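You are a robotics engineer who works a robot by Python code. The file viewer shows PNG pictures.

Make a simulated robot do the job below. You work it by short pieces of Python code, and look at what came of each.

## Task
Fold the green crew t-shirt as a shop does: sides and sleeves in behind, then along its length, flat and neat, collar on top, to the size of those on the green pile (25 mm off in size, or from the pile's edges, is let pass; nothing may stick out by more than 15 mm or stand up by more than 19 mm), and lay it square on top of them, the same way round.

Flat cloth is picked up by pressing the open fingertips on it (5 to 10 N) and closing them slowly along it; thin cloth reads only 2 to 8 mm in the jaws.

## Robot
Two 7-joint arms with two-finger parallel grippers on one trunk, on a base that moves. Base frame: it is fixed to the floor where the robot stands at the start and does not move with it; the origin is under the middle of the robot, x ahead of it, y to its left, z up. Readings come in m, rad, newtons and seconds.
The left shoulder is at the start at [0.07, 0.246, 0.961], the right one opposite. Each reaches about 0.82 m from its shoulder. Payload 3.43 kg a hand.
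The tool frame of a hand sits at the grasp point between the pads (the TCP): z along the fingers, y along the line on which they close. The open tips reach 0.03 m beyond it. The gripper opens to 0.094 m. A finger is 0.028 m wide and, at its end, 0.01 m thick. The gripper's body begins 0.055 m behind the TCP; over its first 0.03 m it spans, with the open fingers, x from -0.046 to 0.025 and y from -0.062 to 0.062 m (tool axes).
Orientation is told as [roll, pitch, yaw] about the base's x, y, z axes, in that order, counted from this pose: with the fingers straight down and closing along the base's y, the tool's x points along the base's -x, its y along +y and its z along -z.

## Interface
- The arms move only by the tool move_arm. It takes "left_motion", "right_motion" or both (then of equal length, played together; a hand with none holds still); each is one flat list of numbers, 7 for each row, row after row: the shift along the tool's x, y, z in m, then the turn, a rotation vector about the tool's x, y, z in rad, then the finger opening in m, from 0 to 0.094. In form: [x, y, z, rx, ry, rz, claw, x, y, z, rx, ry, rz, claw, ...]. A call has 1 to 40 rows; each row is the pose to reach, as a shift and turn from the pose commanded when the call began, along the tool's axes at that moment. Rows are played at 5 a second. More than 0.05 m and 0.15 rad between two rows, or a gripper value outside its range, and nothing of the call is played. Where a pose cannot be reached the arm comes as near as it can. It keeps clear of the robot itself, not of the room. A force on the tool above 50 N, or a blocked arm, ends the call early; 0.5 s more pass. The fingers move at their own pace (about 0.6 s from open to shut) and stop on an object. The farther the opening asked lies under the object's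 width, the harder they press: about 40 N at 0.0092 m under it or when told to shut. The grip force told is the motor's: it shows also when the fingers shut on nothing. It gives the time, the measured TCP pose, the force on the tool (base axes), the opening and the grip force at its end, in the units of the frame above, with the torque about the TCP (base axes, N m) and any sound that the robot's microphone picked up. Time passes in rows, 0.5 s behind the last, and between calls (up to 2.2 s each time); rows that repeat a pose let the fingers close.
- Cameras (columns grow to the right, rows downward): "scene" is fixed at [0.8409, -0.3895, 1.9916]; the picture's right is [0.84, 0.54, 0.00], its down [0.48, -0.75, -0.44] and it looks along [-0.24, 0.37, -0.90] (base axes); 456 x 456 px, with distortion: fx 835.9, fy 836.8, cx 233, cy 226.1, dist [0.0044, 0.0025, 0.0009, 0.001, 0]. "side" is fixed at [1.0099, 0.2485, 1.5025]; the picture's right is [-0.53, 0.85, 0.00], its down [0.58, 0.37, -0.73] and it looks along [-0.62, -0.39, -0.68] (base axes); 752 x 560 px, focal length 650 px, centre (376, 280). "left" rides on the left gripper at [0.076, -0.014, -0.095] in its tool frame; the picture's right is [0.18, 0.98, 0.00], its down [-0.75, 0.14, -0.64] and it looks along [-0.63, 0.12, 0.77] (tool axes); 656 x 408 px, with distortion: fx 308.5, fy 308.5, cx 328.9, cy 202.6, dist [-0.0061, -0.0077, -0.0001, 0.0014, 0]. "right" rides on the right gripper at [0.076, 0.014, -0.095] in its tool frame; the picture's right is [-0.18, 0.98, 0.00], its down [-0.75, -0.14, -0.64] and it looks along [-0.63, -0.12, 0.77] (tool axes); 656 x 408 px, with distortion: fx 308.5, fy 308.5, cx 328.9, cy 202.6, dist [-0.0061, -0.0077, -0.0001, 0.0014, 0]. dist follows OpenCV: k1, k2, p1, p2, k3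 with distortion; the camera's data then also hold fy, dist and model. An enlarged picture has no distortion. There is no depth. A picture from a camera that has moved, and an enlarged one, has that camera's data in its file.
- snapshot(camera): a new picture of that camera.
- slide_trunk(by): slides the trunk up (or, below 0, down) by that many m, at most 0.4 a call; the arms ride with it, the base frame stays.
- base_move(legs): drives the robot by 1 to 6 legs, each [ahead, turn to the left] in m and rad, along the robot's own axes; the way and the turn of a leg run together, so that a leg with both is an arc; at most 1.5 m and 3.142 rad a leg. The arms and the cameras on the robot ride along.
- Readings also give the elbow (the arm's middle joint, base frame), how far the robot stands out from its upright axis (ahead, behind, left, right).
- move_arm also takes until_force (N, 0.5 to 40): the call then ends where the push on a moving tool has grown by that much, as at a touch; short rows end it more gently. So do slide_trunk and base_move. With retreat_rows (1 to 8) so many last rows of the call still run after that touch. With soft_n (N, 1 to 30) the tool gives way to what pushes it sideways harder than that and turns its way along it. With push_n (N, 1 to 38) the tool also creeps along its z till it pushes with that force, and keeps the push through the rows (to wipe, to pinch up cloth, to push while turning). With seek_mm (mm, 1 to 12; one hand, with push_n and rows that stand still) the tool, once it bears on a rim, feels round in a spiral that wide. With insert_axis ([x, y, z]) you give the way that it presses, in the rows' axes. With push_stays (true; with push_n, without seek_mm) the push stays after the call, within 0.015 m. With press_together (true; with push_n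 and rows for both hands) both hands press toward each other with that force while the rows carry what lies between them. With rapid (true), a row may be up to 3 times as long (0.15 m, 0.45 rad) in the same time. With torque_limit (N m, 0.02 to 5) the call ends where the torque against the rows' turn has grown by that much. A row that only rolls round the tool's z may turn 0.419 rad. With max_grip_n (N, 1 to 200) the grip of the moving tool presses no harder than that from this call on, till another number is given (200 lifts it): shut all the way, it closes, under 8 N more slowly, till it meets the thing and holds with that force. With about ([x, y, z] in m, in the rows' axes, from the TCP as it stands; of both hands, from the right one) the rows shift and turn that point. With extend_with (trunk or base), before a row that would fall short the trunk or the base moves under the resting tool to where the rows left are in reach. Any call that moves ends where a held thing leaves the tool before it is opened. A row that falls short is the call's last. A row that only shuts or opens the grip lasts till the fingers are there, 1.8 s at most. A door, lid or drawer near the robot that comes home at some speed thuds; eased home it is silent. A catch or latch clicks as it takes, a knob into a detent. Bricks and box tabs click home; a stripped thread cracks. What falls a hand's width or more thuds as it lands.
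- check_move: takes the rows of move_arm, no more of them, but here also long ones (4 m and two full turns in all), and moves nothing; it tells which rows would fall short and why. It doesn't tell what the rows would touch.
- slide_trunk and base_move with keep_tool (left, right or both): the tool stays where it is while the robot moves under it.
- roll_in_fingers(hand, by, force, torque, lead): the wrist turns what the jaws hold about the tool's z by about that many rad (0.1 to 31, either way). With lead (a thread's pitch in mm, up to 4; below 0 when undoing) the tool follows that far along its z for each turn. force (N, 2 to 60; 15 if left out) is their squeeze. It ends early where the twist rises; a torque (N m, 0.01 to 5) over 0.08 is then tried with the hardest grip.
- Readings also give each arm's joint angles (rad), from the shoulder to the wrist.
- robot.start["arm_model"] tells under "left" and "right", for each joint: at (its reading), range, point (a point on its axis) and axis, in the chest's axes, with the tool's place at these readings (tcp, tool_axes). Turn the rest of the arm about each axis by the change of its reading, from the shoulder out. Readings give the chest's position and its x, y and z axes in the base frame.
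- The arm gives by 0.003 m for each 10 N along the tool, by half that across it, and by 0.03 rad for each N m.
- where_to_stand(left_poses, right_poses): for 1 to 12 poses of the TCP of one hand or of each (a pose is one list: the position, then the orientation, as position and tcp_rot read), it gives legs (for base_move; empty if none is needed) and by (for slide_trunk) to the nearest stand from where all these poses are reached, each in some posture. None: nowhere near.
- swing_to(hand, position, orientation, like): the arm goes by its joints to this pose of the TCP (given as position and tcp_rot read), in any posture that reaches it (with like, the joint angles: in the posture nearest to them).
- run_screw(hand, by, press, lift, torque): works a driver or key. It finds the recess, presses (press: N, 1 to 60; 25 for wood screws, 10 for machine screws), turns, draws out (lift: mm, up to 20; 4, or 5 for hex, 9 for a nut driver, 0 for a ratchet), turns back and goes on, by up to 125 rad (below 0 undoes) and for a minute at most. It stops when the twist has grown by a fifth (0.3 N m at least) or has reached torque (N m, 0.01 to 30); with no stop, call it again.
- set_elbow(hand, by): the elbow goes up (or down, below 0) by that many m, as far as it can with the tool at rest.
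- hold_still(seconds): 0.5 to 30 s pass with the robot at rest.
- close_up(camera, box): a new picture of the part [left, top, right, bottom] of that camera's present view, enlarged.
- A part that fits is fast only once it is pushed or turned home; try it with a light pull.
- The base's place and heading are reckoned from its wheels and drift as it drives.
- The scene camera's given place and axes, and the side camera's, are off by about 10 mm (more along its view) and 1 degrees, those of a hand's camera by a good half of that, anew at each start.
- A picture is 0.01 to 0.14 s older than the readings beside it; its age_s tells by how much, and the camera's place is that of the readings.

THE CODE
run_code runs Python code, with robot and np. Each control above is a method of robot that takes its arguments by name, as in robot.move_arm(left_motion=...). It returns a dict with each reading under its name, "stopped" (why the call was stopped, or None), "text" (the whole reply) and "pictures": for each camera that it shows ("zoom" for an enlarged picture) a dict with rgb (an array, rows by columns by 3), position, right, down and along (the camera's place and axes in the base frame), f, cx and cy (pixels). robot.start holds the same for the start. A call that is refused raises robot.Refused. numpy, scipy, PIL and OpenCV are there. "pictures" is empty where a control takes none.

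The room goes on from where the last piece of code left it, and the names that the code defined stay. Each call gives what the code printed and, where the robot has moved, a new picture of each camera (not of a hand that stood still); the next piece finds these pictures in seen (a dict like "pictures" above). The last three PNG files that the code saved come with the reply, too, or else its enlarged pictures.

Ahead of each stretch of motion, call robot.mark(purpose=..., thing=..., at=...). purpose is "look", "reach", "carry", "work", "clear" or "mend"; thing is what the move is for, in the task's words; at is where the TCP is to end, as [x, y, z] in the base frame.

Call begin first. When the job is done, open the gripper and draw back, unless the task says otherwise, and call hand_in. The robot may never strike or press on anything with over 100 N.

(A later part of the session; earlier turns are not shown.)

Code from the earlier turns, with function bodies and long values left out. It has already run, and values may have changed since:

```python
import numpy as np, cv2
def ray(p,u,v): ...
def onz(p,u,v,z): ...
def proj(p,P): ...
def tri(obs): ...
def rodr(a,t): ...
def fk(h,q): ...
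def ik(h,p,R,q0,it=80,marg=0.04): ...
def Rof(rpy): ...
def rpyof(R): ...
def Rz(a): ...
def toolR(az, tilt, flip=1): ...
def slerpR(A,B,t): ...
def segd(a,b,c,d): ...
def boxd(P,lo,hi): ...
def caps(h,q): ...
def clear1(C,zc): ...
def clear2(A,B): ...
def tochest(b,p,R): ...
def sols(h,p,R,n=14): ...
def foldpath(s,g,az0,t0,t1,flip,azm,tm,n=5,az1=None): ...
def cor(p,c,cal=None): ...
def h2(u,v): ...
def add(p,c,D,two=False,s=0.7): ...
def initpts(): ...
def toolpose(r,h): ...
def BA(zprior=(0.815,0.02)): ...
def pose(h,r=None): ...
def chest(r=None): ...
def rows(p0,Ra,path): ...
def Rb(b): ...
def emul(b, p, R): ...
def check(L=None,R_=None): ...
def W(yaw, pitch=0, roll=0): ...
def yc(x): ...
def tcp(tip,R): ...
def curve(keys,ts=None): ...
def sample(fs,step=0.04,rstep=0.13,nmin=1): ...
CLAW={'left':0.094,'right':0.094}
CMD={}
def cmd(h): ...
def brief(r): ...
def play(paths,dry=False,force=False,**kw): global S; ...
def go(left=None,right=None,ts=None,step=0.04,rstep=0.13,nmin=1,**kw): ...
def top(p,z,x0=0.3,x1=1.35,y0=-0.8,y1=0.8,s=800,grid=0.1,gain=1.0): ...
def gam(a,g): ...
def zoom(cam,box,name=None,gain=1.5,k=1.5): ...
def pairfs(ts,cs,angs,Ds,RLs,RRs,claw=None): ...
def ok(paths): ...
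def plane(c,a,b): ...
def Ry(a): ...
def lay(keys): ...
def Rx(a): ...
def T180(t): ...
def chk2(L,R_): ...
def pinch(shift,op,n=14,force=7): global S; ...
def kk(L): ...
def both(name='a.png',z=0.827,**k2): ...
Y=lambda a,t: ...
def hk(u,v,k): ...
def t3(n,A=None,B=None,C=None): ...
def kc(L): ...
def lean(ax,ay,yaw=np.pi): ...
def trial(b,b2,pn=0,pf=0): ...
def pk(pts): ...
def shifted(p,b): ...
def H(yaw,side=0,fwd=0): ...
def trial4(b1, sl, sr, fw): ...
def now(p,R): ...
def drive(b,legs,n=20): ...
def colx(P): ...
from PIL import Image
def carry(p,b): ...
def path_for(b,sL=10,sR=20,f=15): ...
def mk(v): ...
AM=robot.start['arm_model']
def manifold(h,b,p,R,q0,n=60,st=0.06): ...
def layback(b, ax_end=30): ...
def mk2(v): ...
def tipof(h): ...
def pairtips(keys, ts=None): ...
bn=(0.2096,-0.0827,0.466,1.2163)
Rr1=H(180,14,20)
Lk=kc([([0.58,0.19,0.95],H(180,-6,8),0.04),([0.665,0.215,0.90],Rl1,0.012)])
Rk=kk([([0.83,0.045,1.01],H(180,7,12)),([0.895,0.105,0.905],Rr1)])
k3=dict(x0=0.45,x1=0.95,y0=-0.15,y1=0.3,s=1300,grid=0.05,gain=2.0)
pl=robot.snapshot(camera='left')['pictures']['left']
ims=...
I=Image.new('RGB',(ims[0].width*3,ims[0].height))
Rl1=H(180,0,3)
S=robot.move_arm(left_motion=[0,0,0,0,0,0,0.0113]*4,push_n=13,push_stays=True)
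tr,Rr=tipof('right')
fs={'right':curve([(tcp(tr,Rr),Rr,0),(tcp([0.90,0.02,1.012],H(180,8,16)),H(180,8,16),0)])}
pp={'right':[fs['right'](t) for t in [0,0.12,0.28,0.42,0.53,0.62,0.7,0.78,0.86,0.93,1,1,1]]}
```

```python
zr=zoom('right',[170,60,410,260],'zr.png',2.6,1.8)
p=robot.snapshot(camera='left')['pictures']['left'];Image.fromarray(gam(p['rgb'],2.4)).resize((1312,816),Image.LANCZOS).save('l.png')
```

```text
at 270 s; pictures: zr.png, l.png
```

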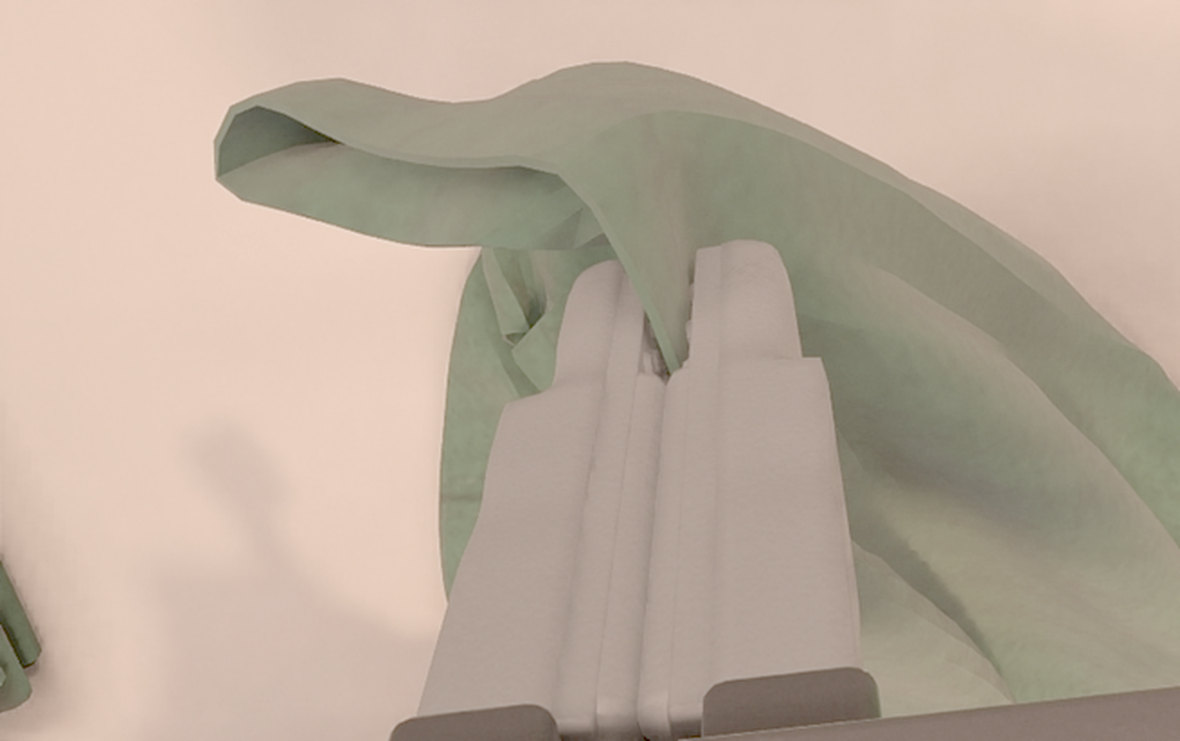

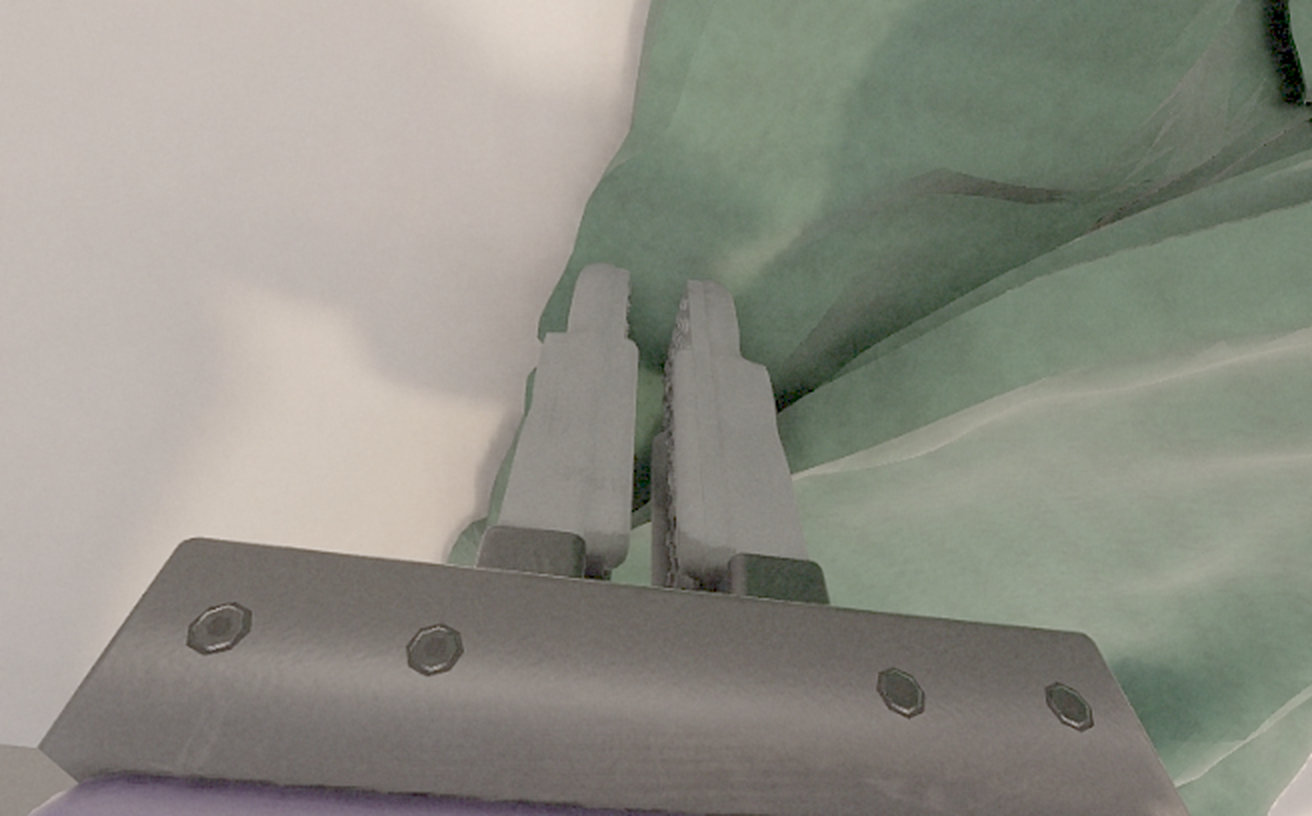

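```python
robot.mark(purpose='mend',thing='green t-shirt: lift the hem clear',at=[0.69,-0.14,1.28])
go(right=kk([([0.80,-0.06,1.14],H(180,4,10)),([0.70,-0.14,1.25],H(180,0,8))]),step=0.032,max_grip_n=200)
za=zoom('side',[230,250,530,530],'za.png',2.2,1.8)
```

```text
12 rows
t 272.7 stopped None
left [0.7088, 0.1636, 0.8549] [-1.000e-01  3.000e+00  1.799e+02] F [0.1, 0.7, 14.0] open 0.011 0.1 elb [0.395, 0.295, 1.096] q [1.129, 0.129, 1.728, 1.089, 0.6, 1.686, -0.023]
right [0.6965, -0.14, 1.2794] [-1.000e-01  7.900e+00  1.798e+02] F [0.9, 0.1, -1.3] open 0.0029 39.8 elb [0.576, -0.441, 1.354] q [2.602, 1.049, 1.152, 1.934, -0.229, -2.309, -0.991]
base [0.2098, -0.0845, 0.466] chest [0.2084, -0.0835, 1.2163] []
at 273 s; pictures: scene, right, side, za.png
```

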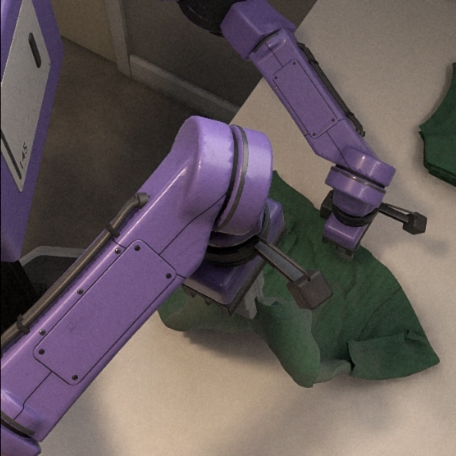

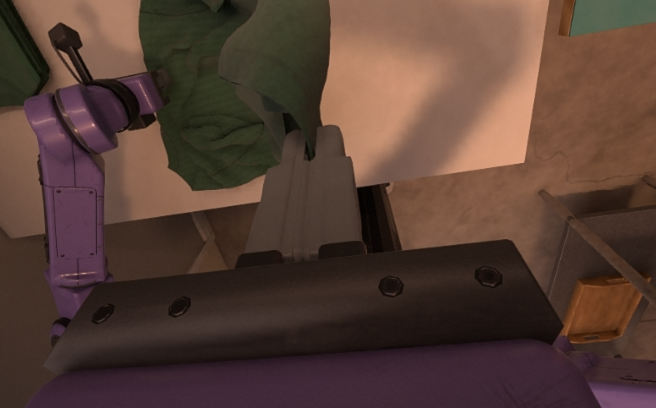

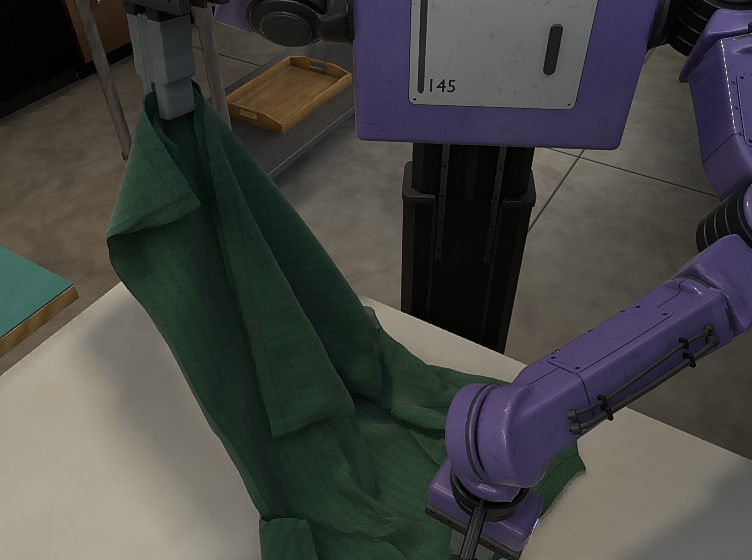

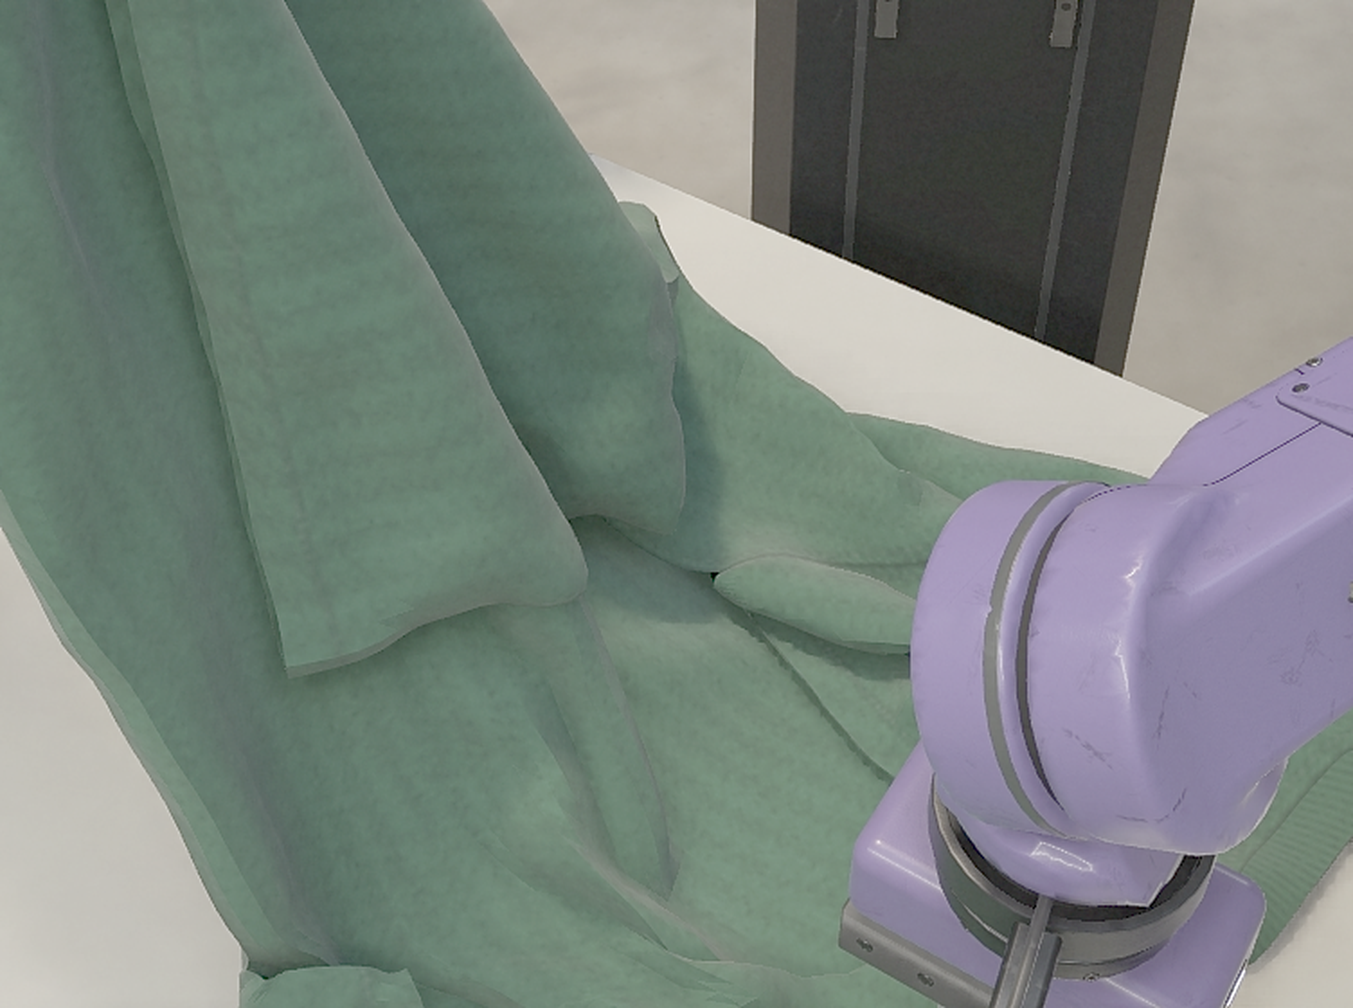

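```python
A=cor(za,'side');tr,Rr=tipof('right')
for n,a in [('corner',(287,672)),('leaf end',(583,590)),('edge up',(215,380)),('2nd fold',(680,525))]:
    print(n,[(np.round(onz(A,*hk(*a,1.8),z),3).tolist(),round(np.linalg.norm(onz(A,*hk(*a,1.8),z)-tr),3)) for z in(0.85,0.88,0.91,0.94)])
zr=zoom('right',[180,0,400,200],'zr.png',2.6,1.8)
zb=zoom('scene',[150,230,390,420],'zb.png',2.0,2.0)
print([np.round(np.array(proj(zr,onz(A,*hk(287,672,1.8),z)))*1.8) for z in(0.85,0.88,0.91)],[np.round(np.array(proj(cor(zb,'scene'),onz(A,*hk(287,672,1.8),z)))*2) for z in(0.85,0.88,0.91)])
```

```text
corner [([0.709, -0.092, 0.85], np.float64(0.403)), ([0.723, -0.077, 0.88], np.float64(0.376)), ([0.737, -0.061, 0.91], np.float64(0.351)), ([0.75, -0.046, 0.94], np.float64(0.328))]
leaf end [([0.634, -0.028, 0.85], np.float64(0.421)), ([0.651, -0.016, 0.88], np.float64(0.393)), ([0.668, -0.003, 0.91], np.float64(0.368)), ([0.685, 0.009, 0.94], np.float64(0.344))]
edge up [([0.627, -0.191, 0.85], np.float64(0.41)), ([0.644, -0.171, 0.88], np.float64(0.375)), ([0.662, -0.151, 0.91], np.float64(0.342)), ([0.679, -0.13, 0.94], np.float64(0.311))]
2nd fold [([0.595, -0.015, 0.85], np.float64(0.432)), ([0.614, -0.003, 0.88], np.float64(0.404)), ([0.633, 0.009, 0.91], np.float64(0.377)), ([0.652, 0.021, 0.94], np.float64(0.353))]
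[array([645., 208.]), array([593., 188.]), array([533., 166.])] [array([442., 681.]), array([499., 641.]), array([559., 600.])]
at 275 s; pictures: zr.png, zb.png
```

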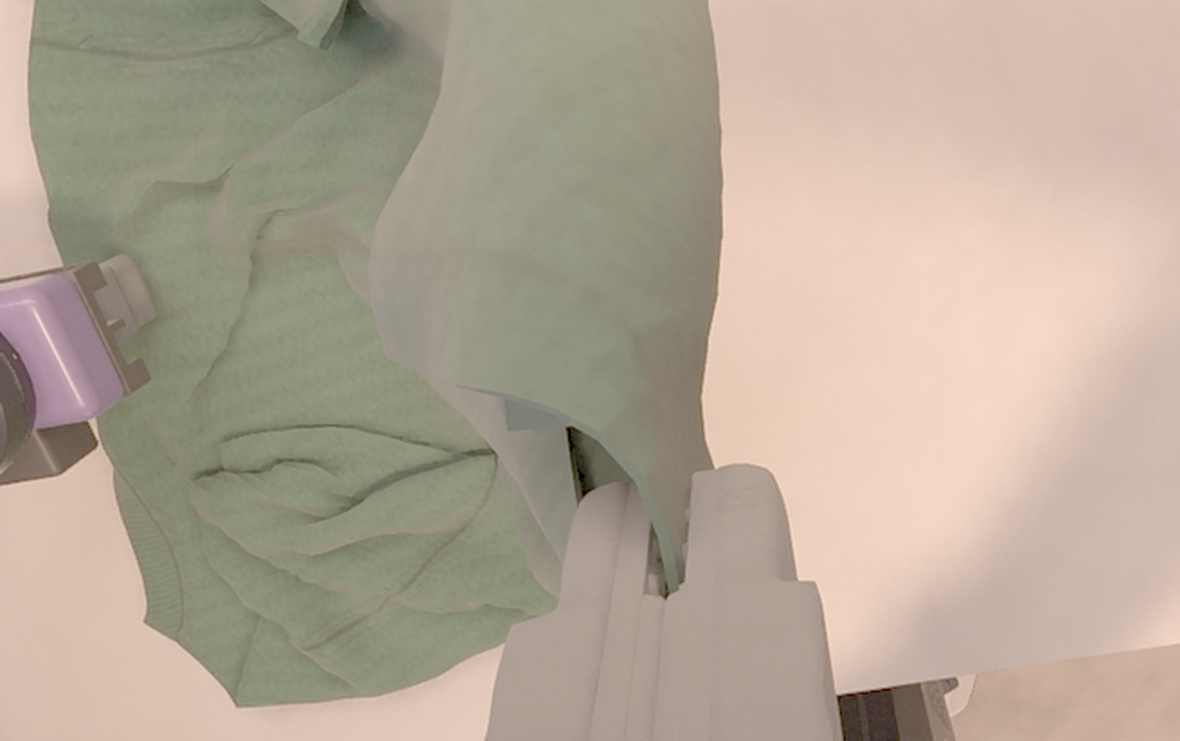

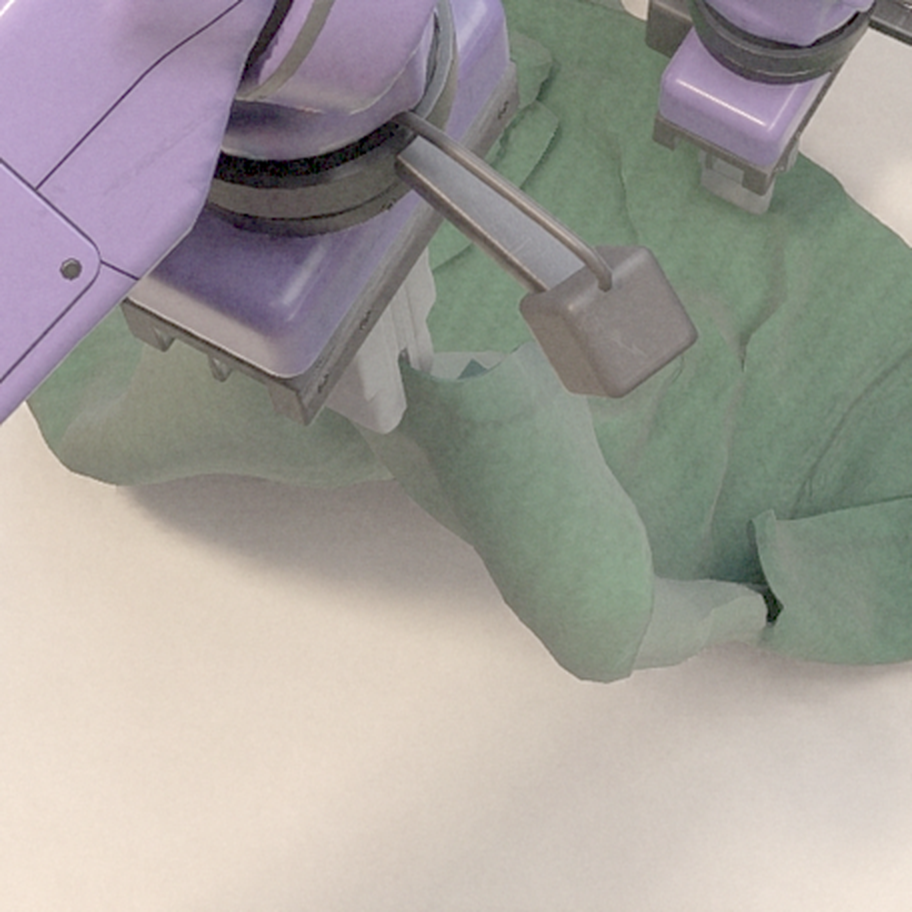

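```python
robot.mark(purpose='mend',thing='green t-shirt: open the length fold',at=[0.795,-0.395,0.868])
go(right=kk([([0.755,-0.26,1.125],H(180,5,6)),([0.79,-0.35,0.965],H(180,12,3)),([0.795,-0.388,0.84],H(180,20,0))]),step=0.032)
both('a.png',0.83,x0=0.40,x1=1.0,y0=-0.5,y1=0.3,s=1250)
```

```text
17 rows
t 278.8 stopped None
left [0.7087, 0.1636, 0.855] [-1.000e-01  3.000e+00  1.799e+02] F [0.4, 0.1, 12.0] open 0.011 0.0 elb [0.395, 0.295, 1.096] q [1.129, 0.129, 1.726, 1.091, 0.6, 1.688, -0.023]
right [0.796, -0.3981, 0.8682] [-1.98e+01  1.00e-01 -1.80e+02] F [-1.2, 0.5, 0.2] open 0.0029 39.8 elb [0.477, -0.5309, 1.123] q [2.538, 1.95, 0.431, 1.562, -1.096, -1.522, -2.484]
base [0.2098, -0.0845, 0.466] chest [0.2086, -0.0836, 1.2163] []
at 279 s; pictures: scene, right, side, a.png
```

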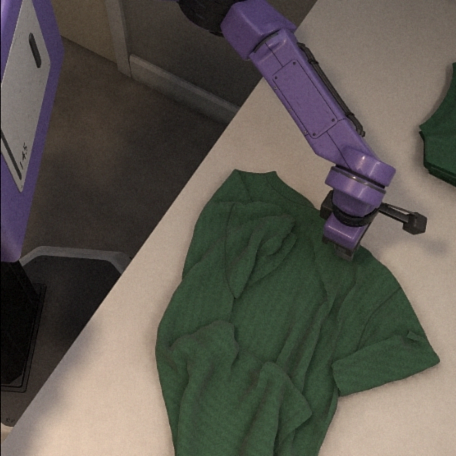

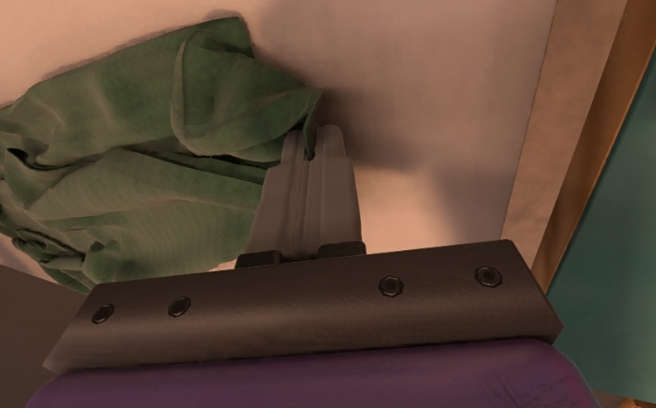

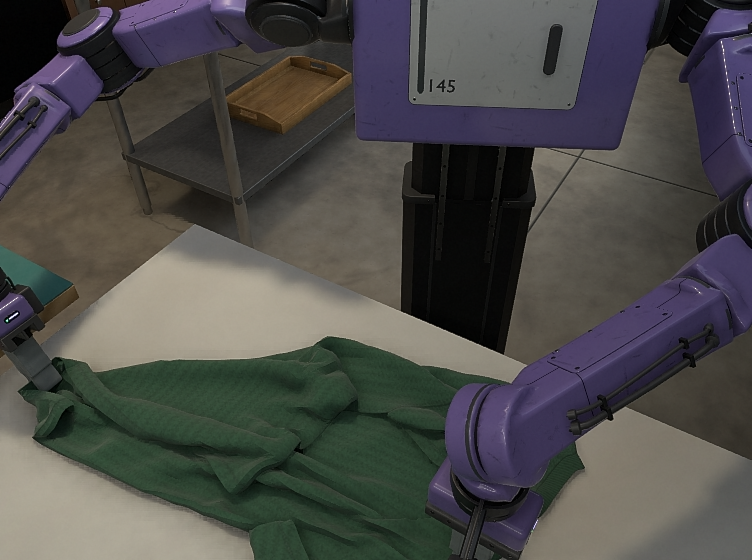

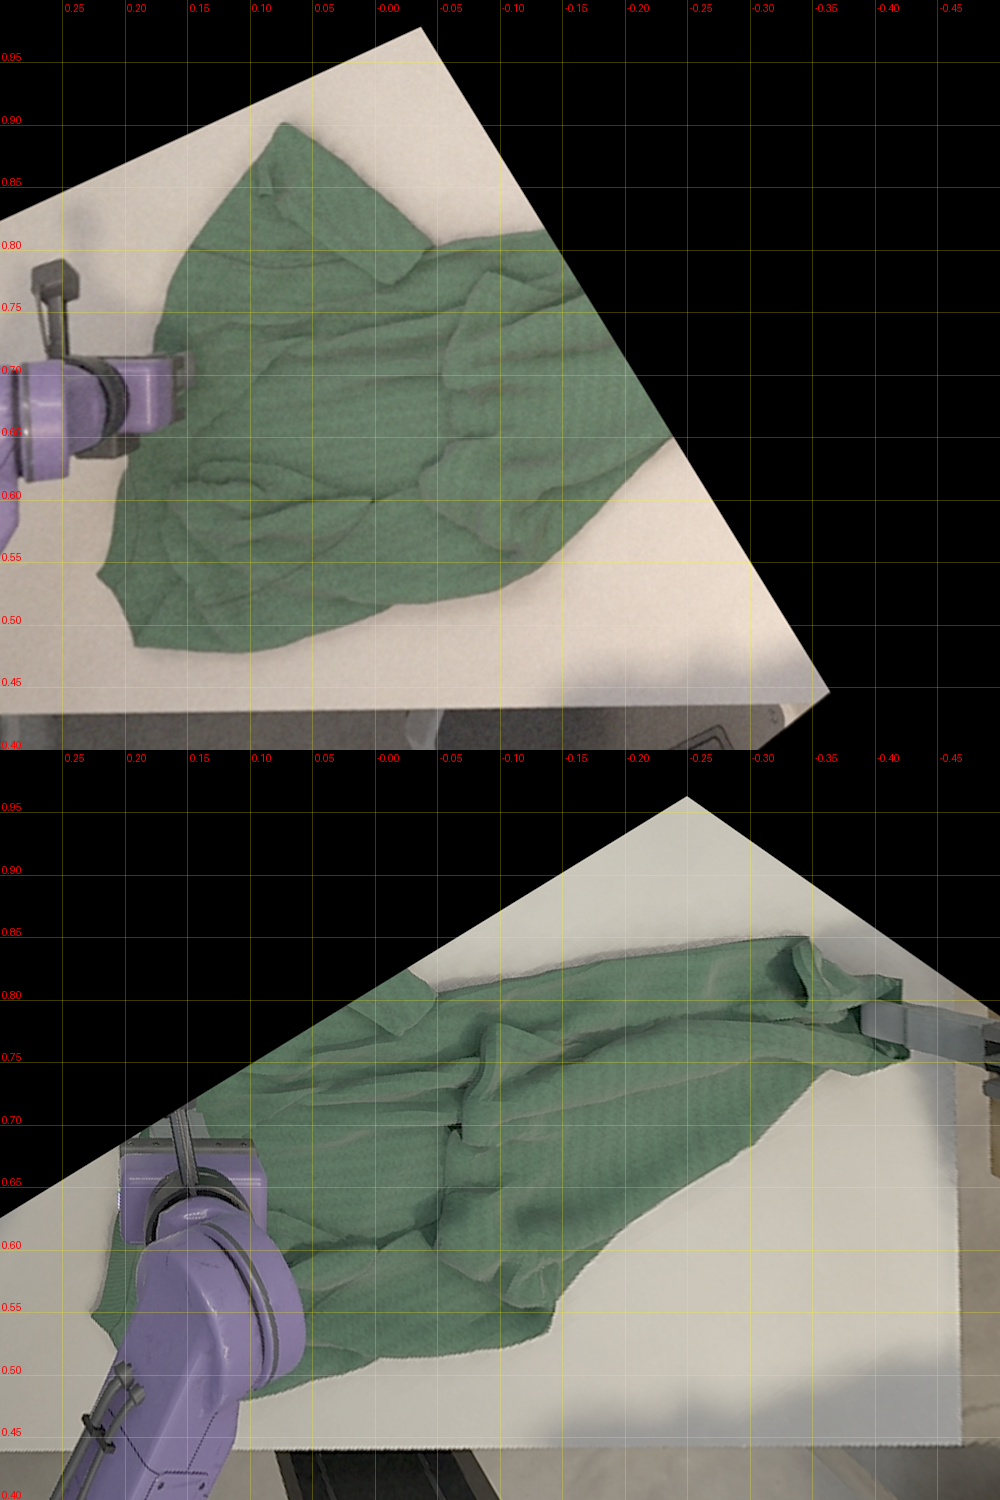

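```python
za=zoom('side',[180,410,340,540],'za.png',2.2,1.6)
zb=zoom('scene',[225,340,345,456],'zb.png',2.1,2.0)
zs=zoom('side',[0,330,150,460],'zs.png',2.2,1.4)
```

```text
at 279 s; pictures: za.png, zb.png, zs.png
```

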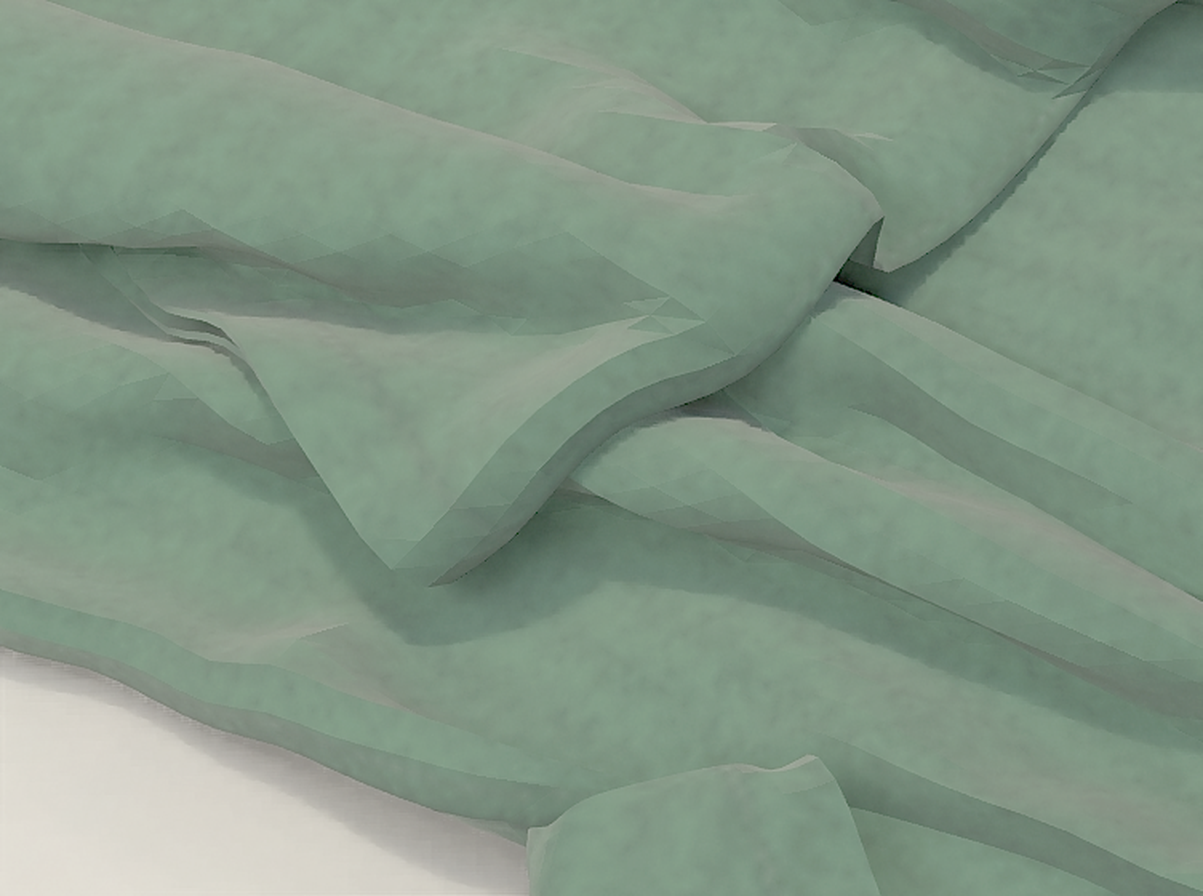

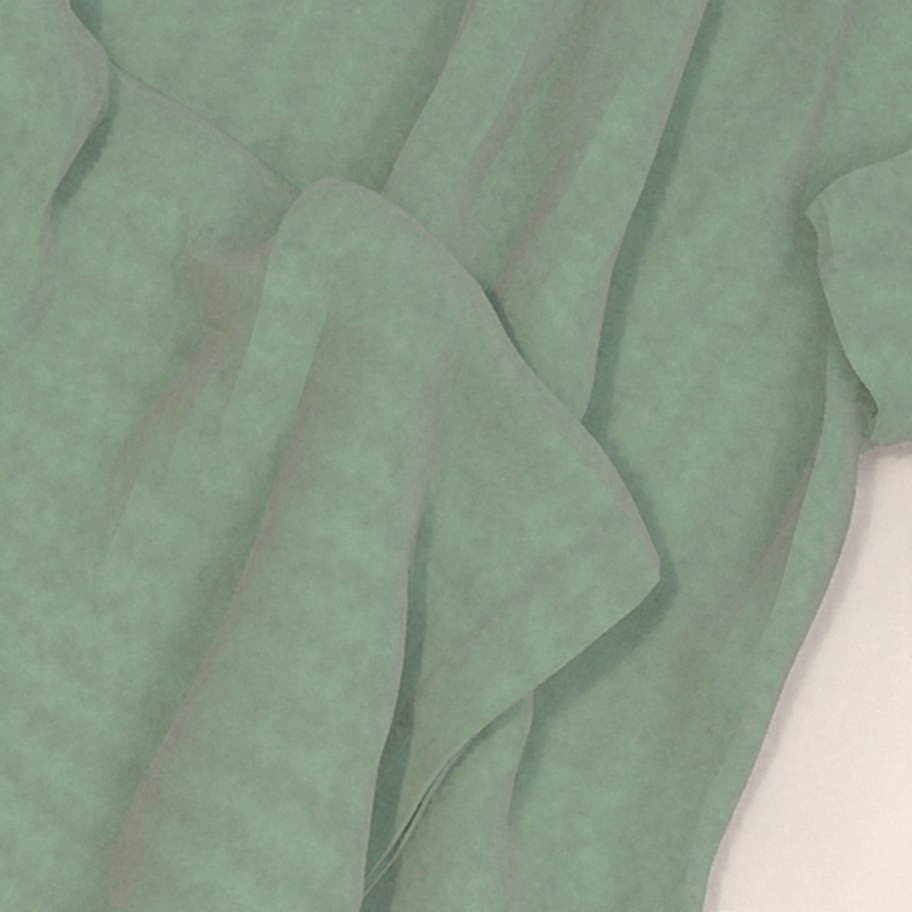

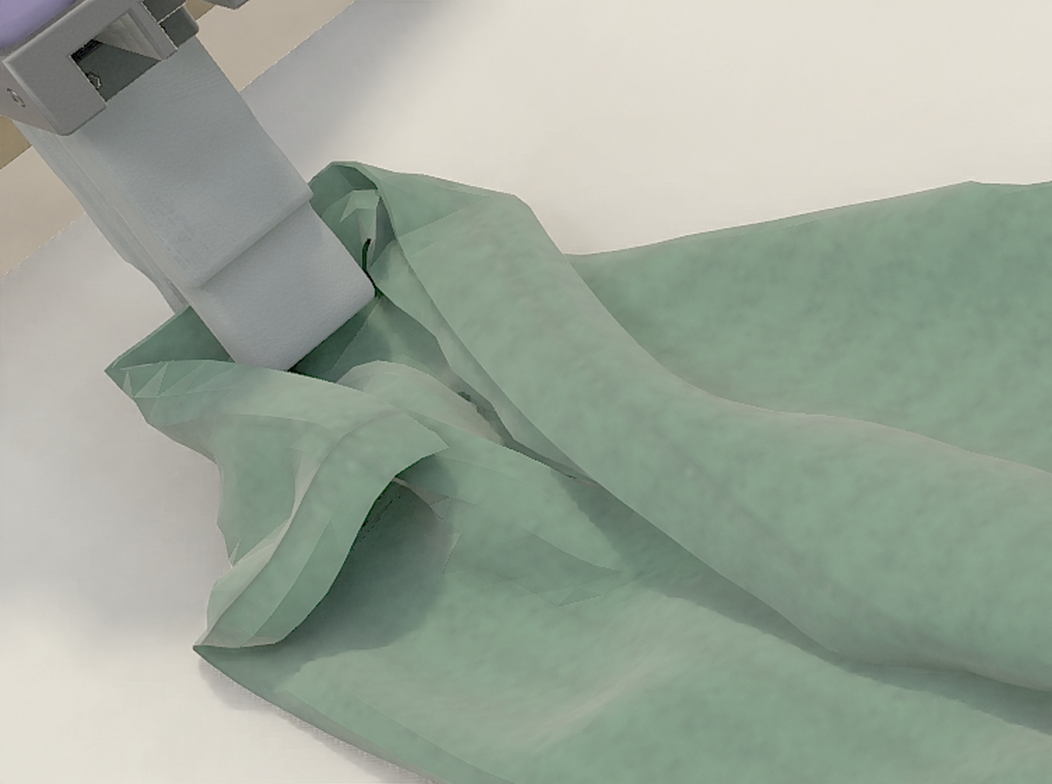

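```python
A=cor(za,'side');B=cor(zb,'scene')
for n,a,b_ in [('corner',(432,583),(660,572)),('hem edge',(250,370),(470,742)),('seam',(600,420),(560,395)),('ridge end',(565,485),(590,415)),('fold',(880,215),(325,180)),('ridge2',(300,450),(530,700)),('cuff',(812,757),(808,212))]:
    P,e=tri([(A,*hk(*a,1.6)),(B,*hk(*b_,2))]);print(n,P.round(4),e)
k3=dict(x0=0.68,x1=0.84,y0=-0.18,y1=-0.02,s=4000,grid=0.02,gain=2.1)
ims=[top(B,0.838,**k3),top(A,0.838,**k3)]
I=Image.new('RGB',(ims[0].width*2,ims[0].height));[I.paste(m,(i*m.width,0)) for i,m in enumerate(ims)];I.save('a.png')
```

```text
corner [ 0.7818 -0.0892  0.8317] [0.001, 0.001]
hem edge [ 0.7692 -0.1365  0.8381] [0.0004, 0.0004]
seam [ 0.7517 -0.0754  0.8505] [0.0004, 0.0004]
ridge end [ 0.7596 -0.075   0.8449] [0.0015, 0.0015]
fold [ 0.6944 -0.0619  0.8456] [0.0006, 0.0006]
ridge2 [ 0.7741 -0.1228  0.8323] [0.0001, 0.0001]
cuff [ 0.7737 -0.017   0.8369] [0.0004, 0.0004]
at 279 s; pictures: a.png
```

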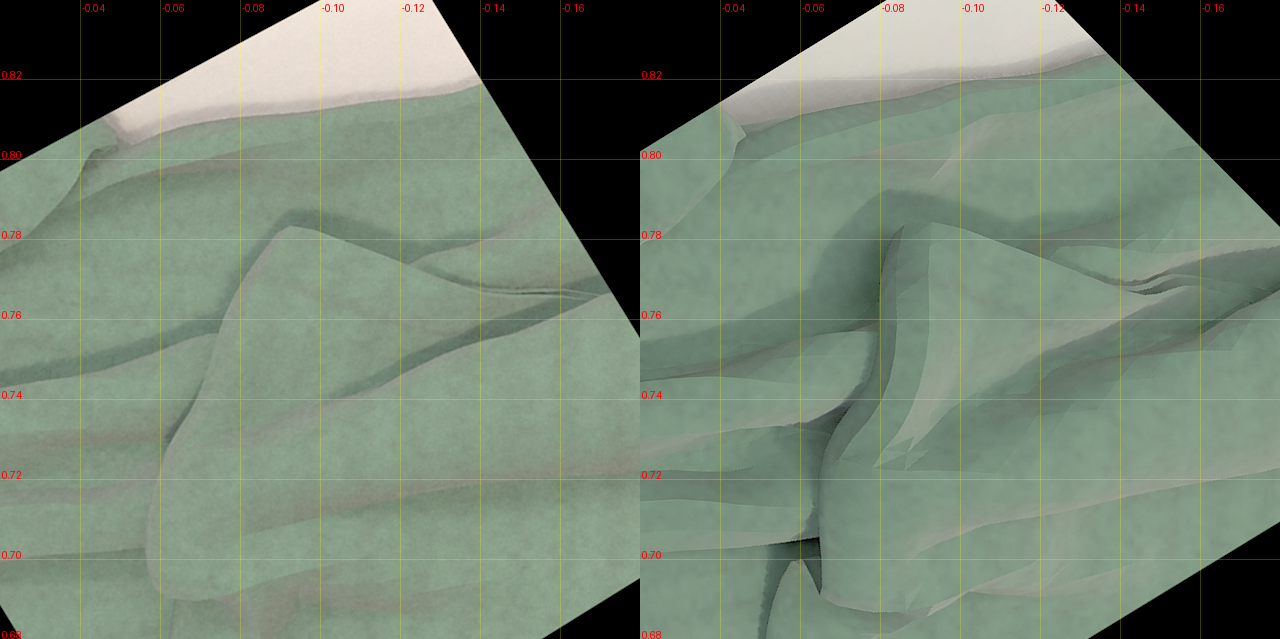

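```python
for hb in(-0.3,-0.45,-0.6):
  bq=(0.2096,-0.083,hb,1.2163);bm=(0.2096,-0.083,(hb+0.466)/2,1.2163)
  L=[(bn,(0.68,0.10,0.93),H(180,0,3)),(bm,(0.74,0.0,0.93),H(190,0,3)),(bq,(0.78,-0.09,0.90),H(200,0,0)),(bq,(0.783,-0.095,0.828),H(200,0,0)),(bq,(0.72,-0.14,0.98),H(195,0,0)),(bq,(0.60,-0.27,1.06),H(185,-15,0)),(bq,(0.48,-0.39,0.96),H(180,-25,0)),(bq,(0.455,-0.41,0.89),H(180,-25,0)),(bq,(0.52,-0.41,0.925),H(180,-20,0)),(bq,(0.615,-0.41,0.835),H(180,-15,0))]
  R_=[(bn,(0.80,-0.39,0.84),H(180,5,18)),(bm,(0.80,-0.39,0.84),H(180,5,18))]+[(bq,(0.80,-0.39,0.84),H(180,5,18))]*3+[(bq,(0.81,-0.40,0.88),H(180,5,22))]*2+[(bq,(0.81,-0.405,0.83),H(180,5,22))]*3
  print(hb,chk2([(b,np.array(p),R) for b,p,R in L],[(b,np.array(p),R) for b,p,R in R_]))
```

```text
-0.3 every row is in reach
-0.45 every row is in reach
-0.6 left hand would fall short: row 9 (row 9: the arm would meet the other arm; short by 0.048 m and 0.07 rad; another posture of the arm reaches the last pose; with extend_with the robot looks for a place from which the rows are in reach)
right hand would fall short: row 3, 4, 5, 8, 9, 10 (row 3: the arm is stretched; short by 0.005 m and 0.0 rad; the last pose is in reach with the trunk moved by -0.1 m; with extend_with the robot looks for a place from which the rows are in reach)
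at 279 s; pictures: scene, side
```

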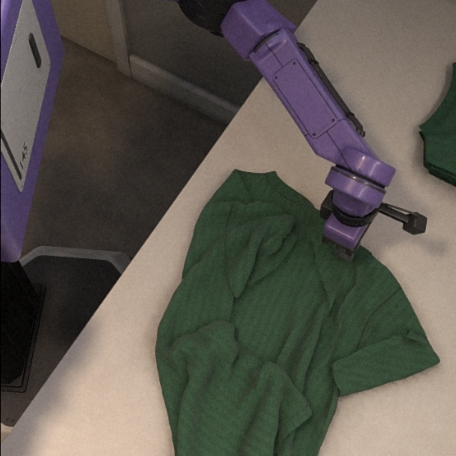

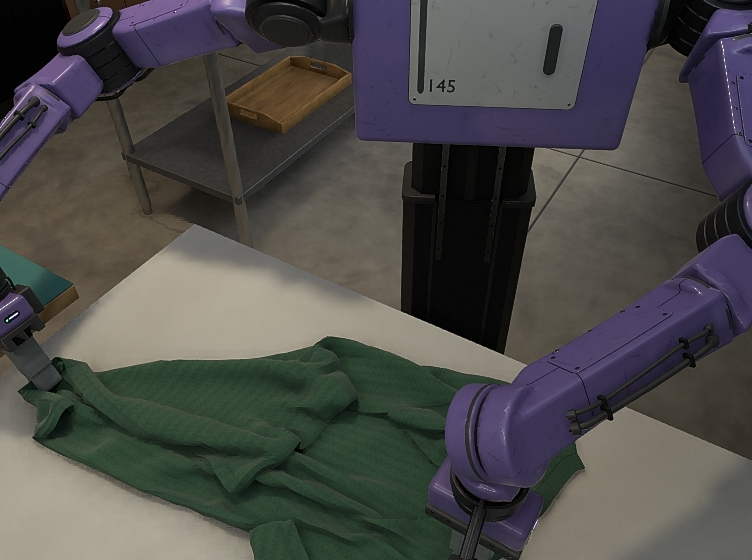

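```python
tr,Rr=tipof('right');CLAW['left']=0.0113
robot.mark(purpose='reach',thing='near hem corner of the green t-shirt',at=[0.78,-0.09,0.89])
r_=go(left=kc([([0.709,0.16,0.87],H(182,0,3),0.015),([0.70,0.09,0.93],H(190,0,5),0.04)]),right=kk([(tr+[0,0,0.001],H(180,12,9)),(tr+[0,0,0.002],H(180,5,18))]),step=0.025,rstep=0.09)
if r_ is not None:
    S=robot.base_move(legs=[[0,-0.766]],keep_tool='both');CMD.clear();brief(S)
```

```text
8 rows
t 281.7 stopped None
left [0.698, 0.0901, 0.9547] [   0.9    5.  -169.9] F [-0.3, -0.7, -0.3] open 0.0403 0.0 elb [0.412, 0.292, 1.134] q [1.267, 0.093, 1.745, 1.321, 0.572, 1.901, 0.291]
right [0.7863, -0.3909, 0.8703] [ -5.4  17.7 178.3] F [1.0, -0.9, 0.0] open 0.0029 40.4 elb [0.422, -0.536, 1.101] q [2.342, 2.131, 0.602, 1.93, -1.717, -1.353, -2.244]
base [0.2098, -0.0845, 0.465] chest [0.2099, -0.0832, 1.2155] []
t 283.6 stopped None
left [0.6987, 0.0898, 0.9546] [   1.1    5.2 -170. ] F [-0.3, -1.1, -0.6] open 0.0403 0.0 elb [0.43, 0.312, 1.126] q [1.229, 0.271, 1.785, 1.48, 0.538, 1.936, 0.351]
right [0.7863, -0.3907, 0.8711] [ -5.1  17.9 178.4] F [1.0, -0.6, -0.7] open 0.0029 39.8 elb [0.437, -0.557, 1.128] q [2.608, 1.895, 0.248, 1.873, -1.698, -1.251, -2.178]
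base [0.2114, -0.081, 0.351] chest [0.2101, -0.0829, 1.2161] []
at 284 s; pictures: scene, right, left, side
```

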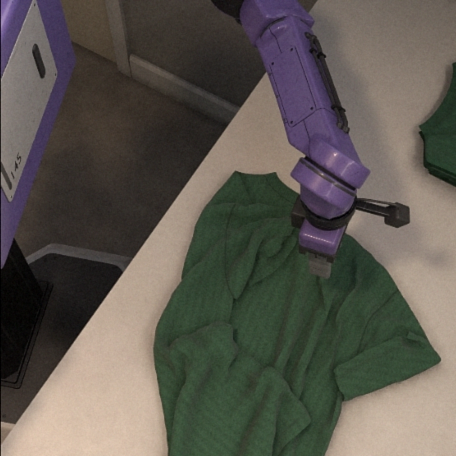

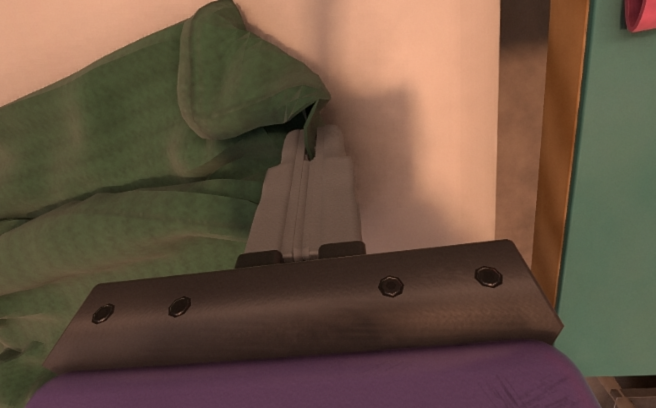

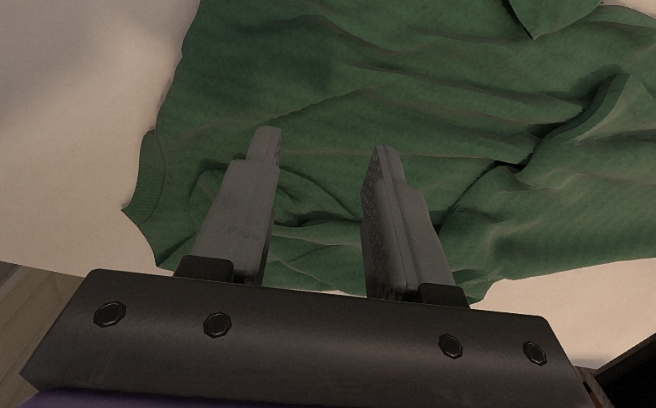

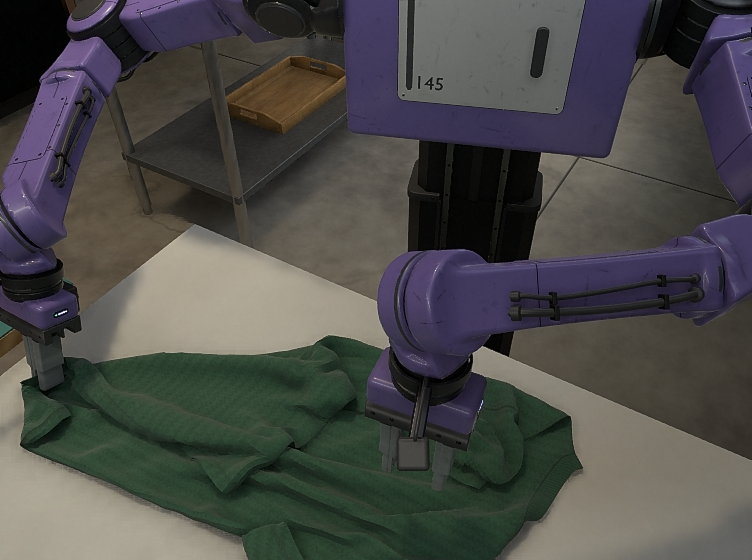

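```python
print(S['text'][:900]); print(AM['right']['range'])
```

```text
time: 283.6
left_position: [0.6987, 0.0898, 0.9546]
left_tcp_rot: [0.019, 0.091, -2.967]
left_force: [-0.3, -1.1, -0.6]
left_moment: [0.13, -0.06, 0.02]
left_opening: 0.0403
left_finger_force: 0.0
left_joint angles: [1.229, 0.271, 1.785, 1.48, 0.538, 1.936, 0.351]
left_elbow: [0.43, 0.312, 1.126]
right_position: [0.7863, -0.3907, 0.8711]
right_tcp_rot: [-0.089, 0.312, 3.114]
right_force: [1.0, -0.6, -0.7]
right_moment: [0.11, 0.11, 0.03]
right_opening: 0.0029
right_finger_force: 39.8
right_joint angles: [2.608, 1.895, 0.248, 1.873, -1.698, -1.251, -2.178]
right_elbow: [0.437, -0.557, 1.128]
trunk travel left (down, up): [-0.796, 0.044]
robot x, y, heading: [0.2114, -0.081, 0.351]
stands out: [0.61, 0.27, 0.36, 0.59]
chest position: [0.2101, -0.0829, 1.2161]
chest axes: [[0.9393, 0.3431, -0.0002], [-0.3431, 0.9393, 0.0], [0.0002, 0.0001, 1.0]]
stops so far: 1
cut short: leg 1
[[-1.15192, 2.96706], [-0.40143, 2.56563], [-2.56563, 2.56563], [0.03491, 2.51327], [-2.86234, 2.86234], [-2.86234, 2.86234], [-3.00197, 3.00197]]
at 284 s; pictures: none, as the robot has not moved
```

```python
bn=(0.2101,-0.0829,0.351,1.2161)
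p,R=pose('right');q=np.array(S['right_joint angles'])
q,mf=manifold('right',bn,p,R,q)
for qq,e in mf[::max(1,len(mf)//10)]+mf[-1:]: print(np.round(e,3),np.round(qq,2))
def follow(h,q,p,R,h0,h1):
    for t in np.linspace(h0,h1,25):
        pc,Rc=tochest((0.21,-0.083,t,1.216),p,R);q,e=ik(h,pc,Rc,q,60,0.02)
        if e>1e-3: return round(t,2),np.round(q,2)
    return 'ok',np.round(q,2)
for qq,e in mf[::max(1,len(mf)//6)]+mf[-1:]: print(round(e[2],3),follow('right',qq,p,R,0.351,-0.3))
```

```text
[ 0.403 -0.463  0.986] [ 2.94  2.52  0.38  1.87 -1.88 -1.83 -2.32]
[ 0.411 -0.518  1.042] [ 2.81  2.25  0.29  1.87 -1.79 -1.59 -2.24]
[ 0.431 -0.551  1.109] [ 2.66  1.97  0.25  1.87 -1.72 -1.33 -2.19]
[ 0.454 -0.561  1.167] [ 2.42  1.75  0.33  1.87 -1.66 -1.1  -2.16]
[ 0.464 -0.561  1.19 ] [ 2.12  1.66  0.58  1.87 -1.64 -1.01 -2.15]
[ 0.468 -0.56   1.198] [ 1.81  1.63  0.86  1.87 -1.64 -0.97 -2.15]
[ 0.471 -0.559  1.203] [ 1.51  1.62  1.15  1.87 -1.63 -0.95 -2.15]
[ 0.473 -0.558  1.207] [ 1.2   1.62  1.45  1.87 -1.63 -0.94 -2.15]
[ 0.474 -0.558  1.211] [ 0.9   1.62  1.74  1.87 -1.63 -0.92 -2.14]
[ 0.476 -0.557  1.214] [ 0.6   1.62  2.03  1.87 -1.62 -0.91 -2.14]
[ 0.479 -0.556  1.22 ] [ 0.3   1.64  2.32  1.87 -1.62 -0.88 -2.14]
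[ 0.482 -0.554  1.225] [ 0.08  1.66  2.52  1.87 -1.61 -0.86 -2.14]
0.986 (np.float64(0.27), array([ 2.94,  2.2 ,  0.13,  1.84, -1.79, -1.57, -2.22]))
1.089 (np.float64(0.27), array([ 2.95,  2.12,  0.07,  1.83, -1.76, -1.51, -2.2 ]))
1.18 ('ok', array([ 1.65,  0.34,  0.89,  1.17, -1.06, -0.8 , -2.47]))
1.199 ('ok', array([ 1.53,  0.41,  1.12,  1.17, -1.25, -0.94, -2.4 ]))
1.207 ('ok', array([ 1.31,  0.46,  1.49,  1.17, -1.47, -1.15, -2.35]))
1.213 ('ok', array([ 1.07,  0.44,  1.9 ,  1.17, -1.68, -1.38, -2.35]))
1.222 ('ok', array([ 0.89,  0.35,  2.23,  1.17, -1.85, -1.54, -2.38]))
1.225 ('ok', array([ 0.88,  0.34,  2.26,  1.17, -1.87, -1.56, -2.39]))
at 284 s; pictures: none, as the robot has not moved
```

```python
S=robot.set_elbow(hand='right',by=0.07);CMD.clear();brief(S)
q=np.array(S['right_joint angles']);p,R=pose('right');f_=follow('right',q,p,R,0.351,-0.3);print(f_)
if f_[0]=='ok':
    S=robot.base_move(legs=[[0,-0.651]],keep_tool='both');CMD.clear();brief(S);print(S['text'][-60:])
```

```text
t 285.0 stopped None
left [0.6986, 0.0898, 0.9546] [   1.     5.2 -169.9] F [-0.5, -1.4, -0.8] open 0.0403 0.0 elb [0.43, 0.312, 1.126] q [1.23, 0.271, 1.785, 1.478, 0.538, 1.937, 0.351]
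right [0.7865, -0.3905, 0.8713] [ -5.2  17.8 178.4] F [1.1, -0.8, -0.5] open 0.0029 39.5 elb [0.465, -0.561, 1.191] q [2.084, 1.655, 0.611, 1.873, -1.639, -1.005, -2.15]
base [0.2114, -0.0809, 0.351] chest [0.21, -0.0831, 1.2159] []
('ok', array([ 1.61,  0.36,  0.96,  1.17, -1.12, -0.85, -2.45]))
t 291.5 stopped None
left [0.7007, 0.0843, 0.9546] [   1.2    5.3 -170.7] F [0.1, -0.7, -0.1] open 0.0403 0.1 elb [0.509, 0.371, 1.173] q [0.883, 1.361, 2.066, 2.19, 0.735, 1.752, 0.742]
right [0.7837, -0.3972, 0.8715] [ -5.1  17.7 177.6] F [-0.5, -0.4, -0.8] open 0.0029 40.5 elb [0.441, -0.503, 1.206] q [1.593, 0.374, 1.0, 1.168, -1.155, -0.874, -2.428]
base [0.2084, -0.0828, -0.311] chest [0.2105, -0.0829, 1.2162] []
.3068, 0.9518, -0.0001], [0.0002, 0.0, 1.0]]
stops so far: 1
at 292 s; pictures: scene, right, left, side
```

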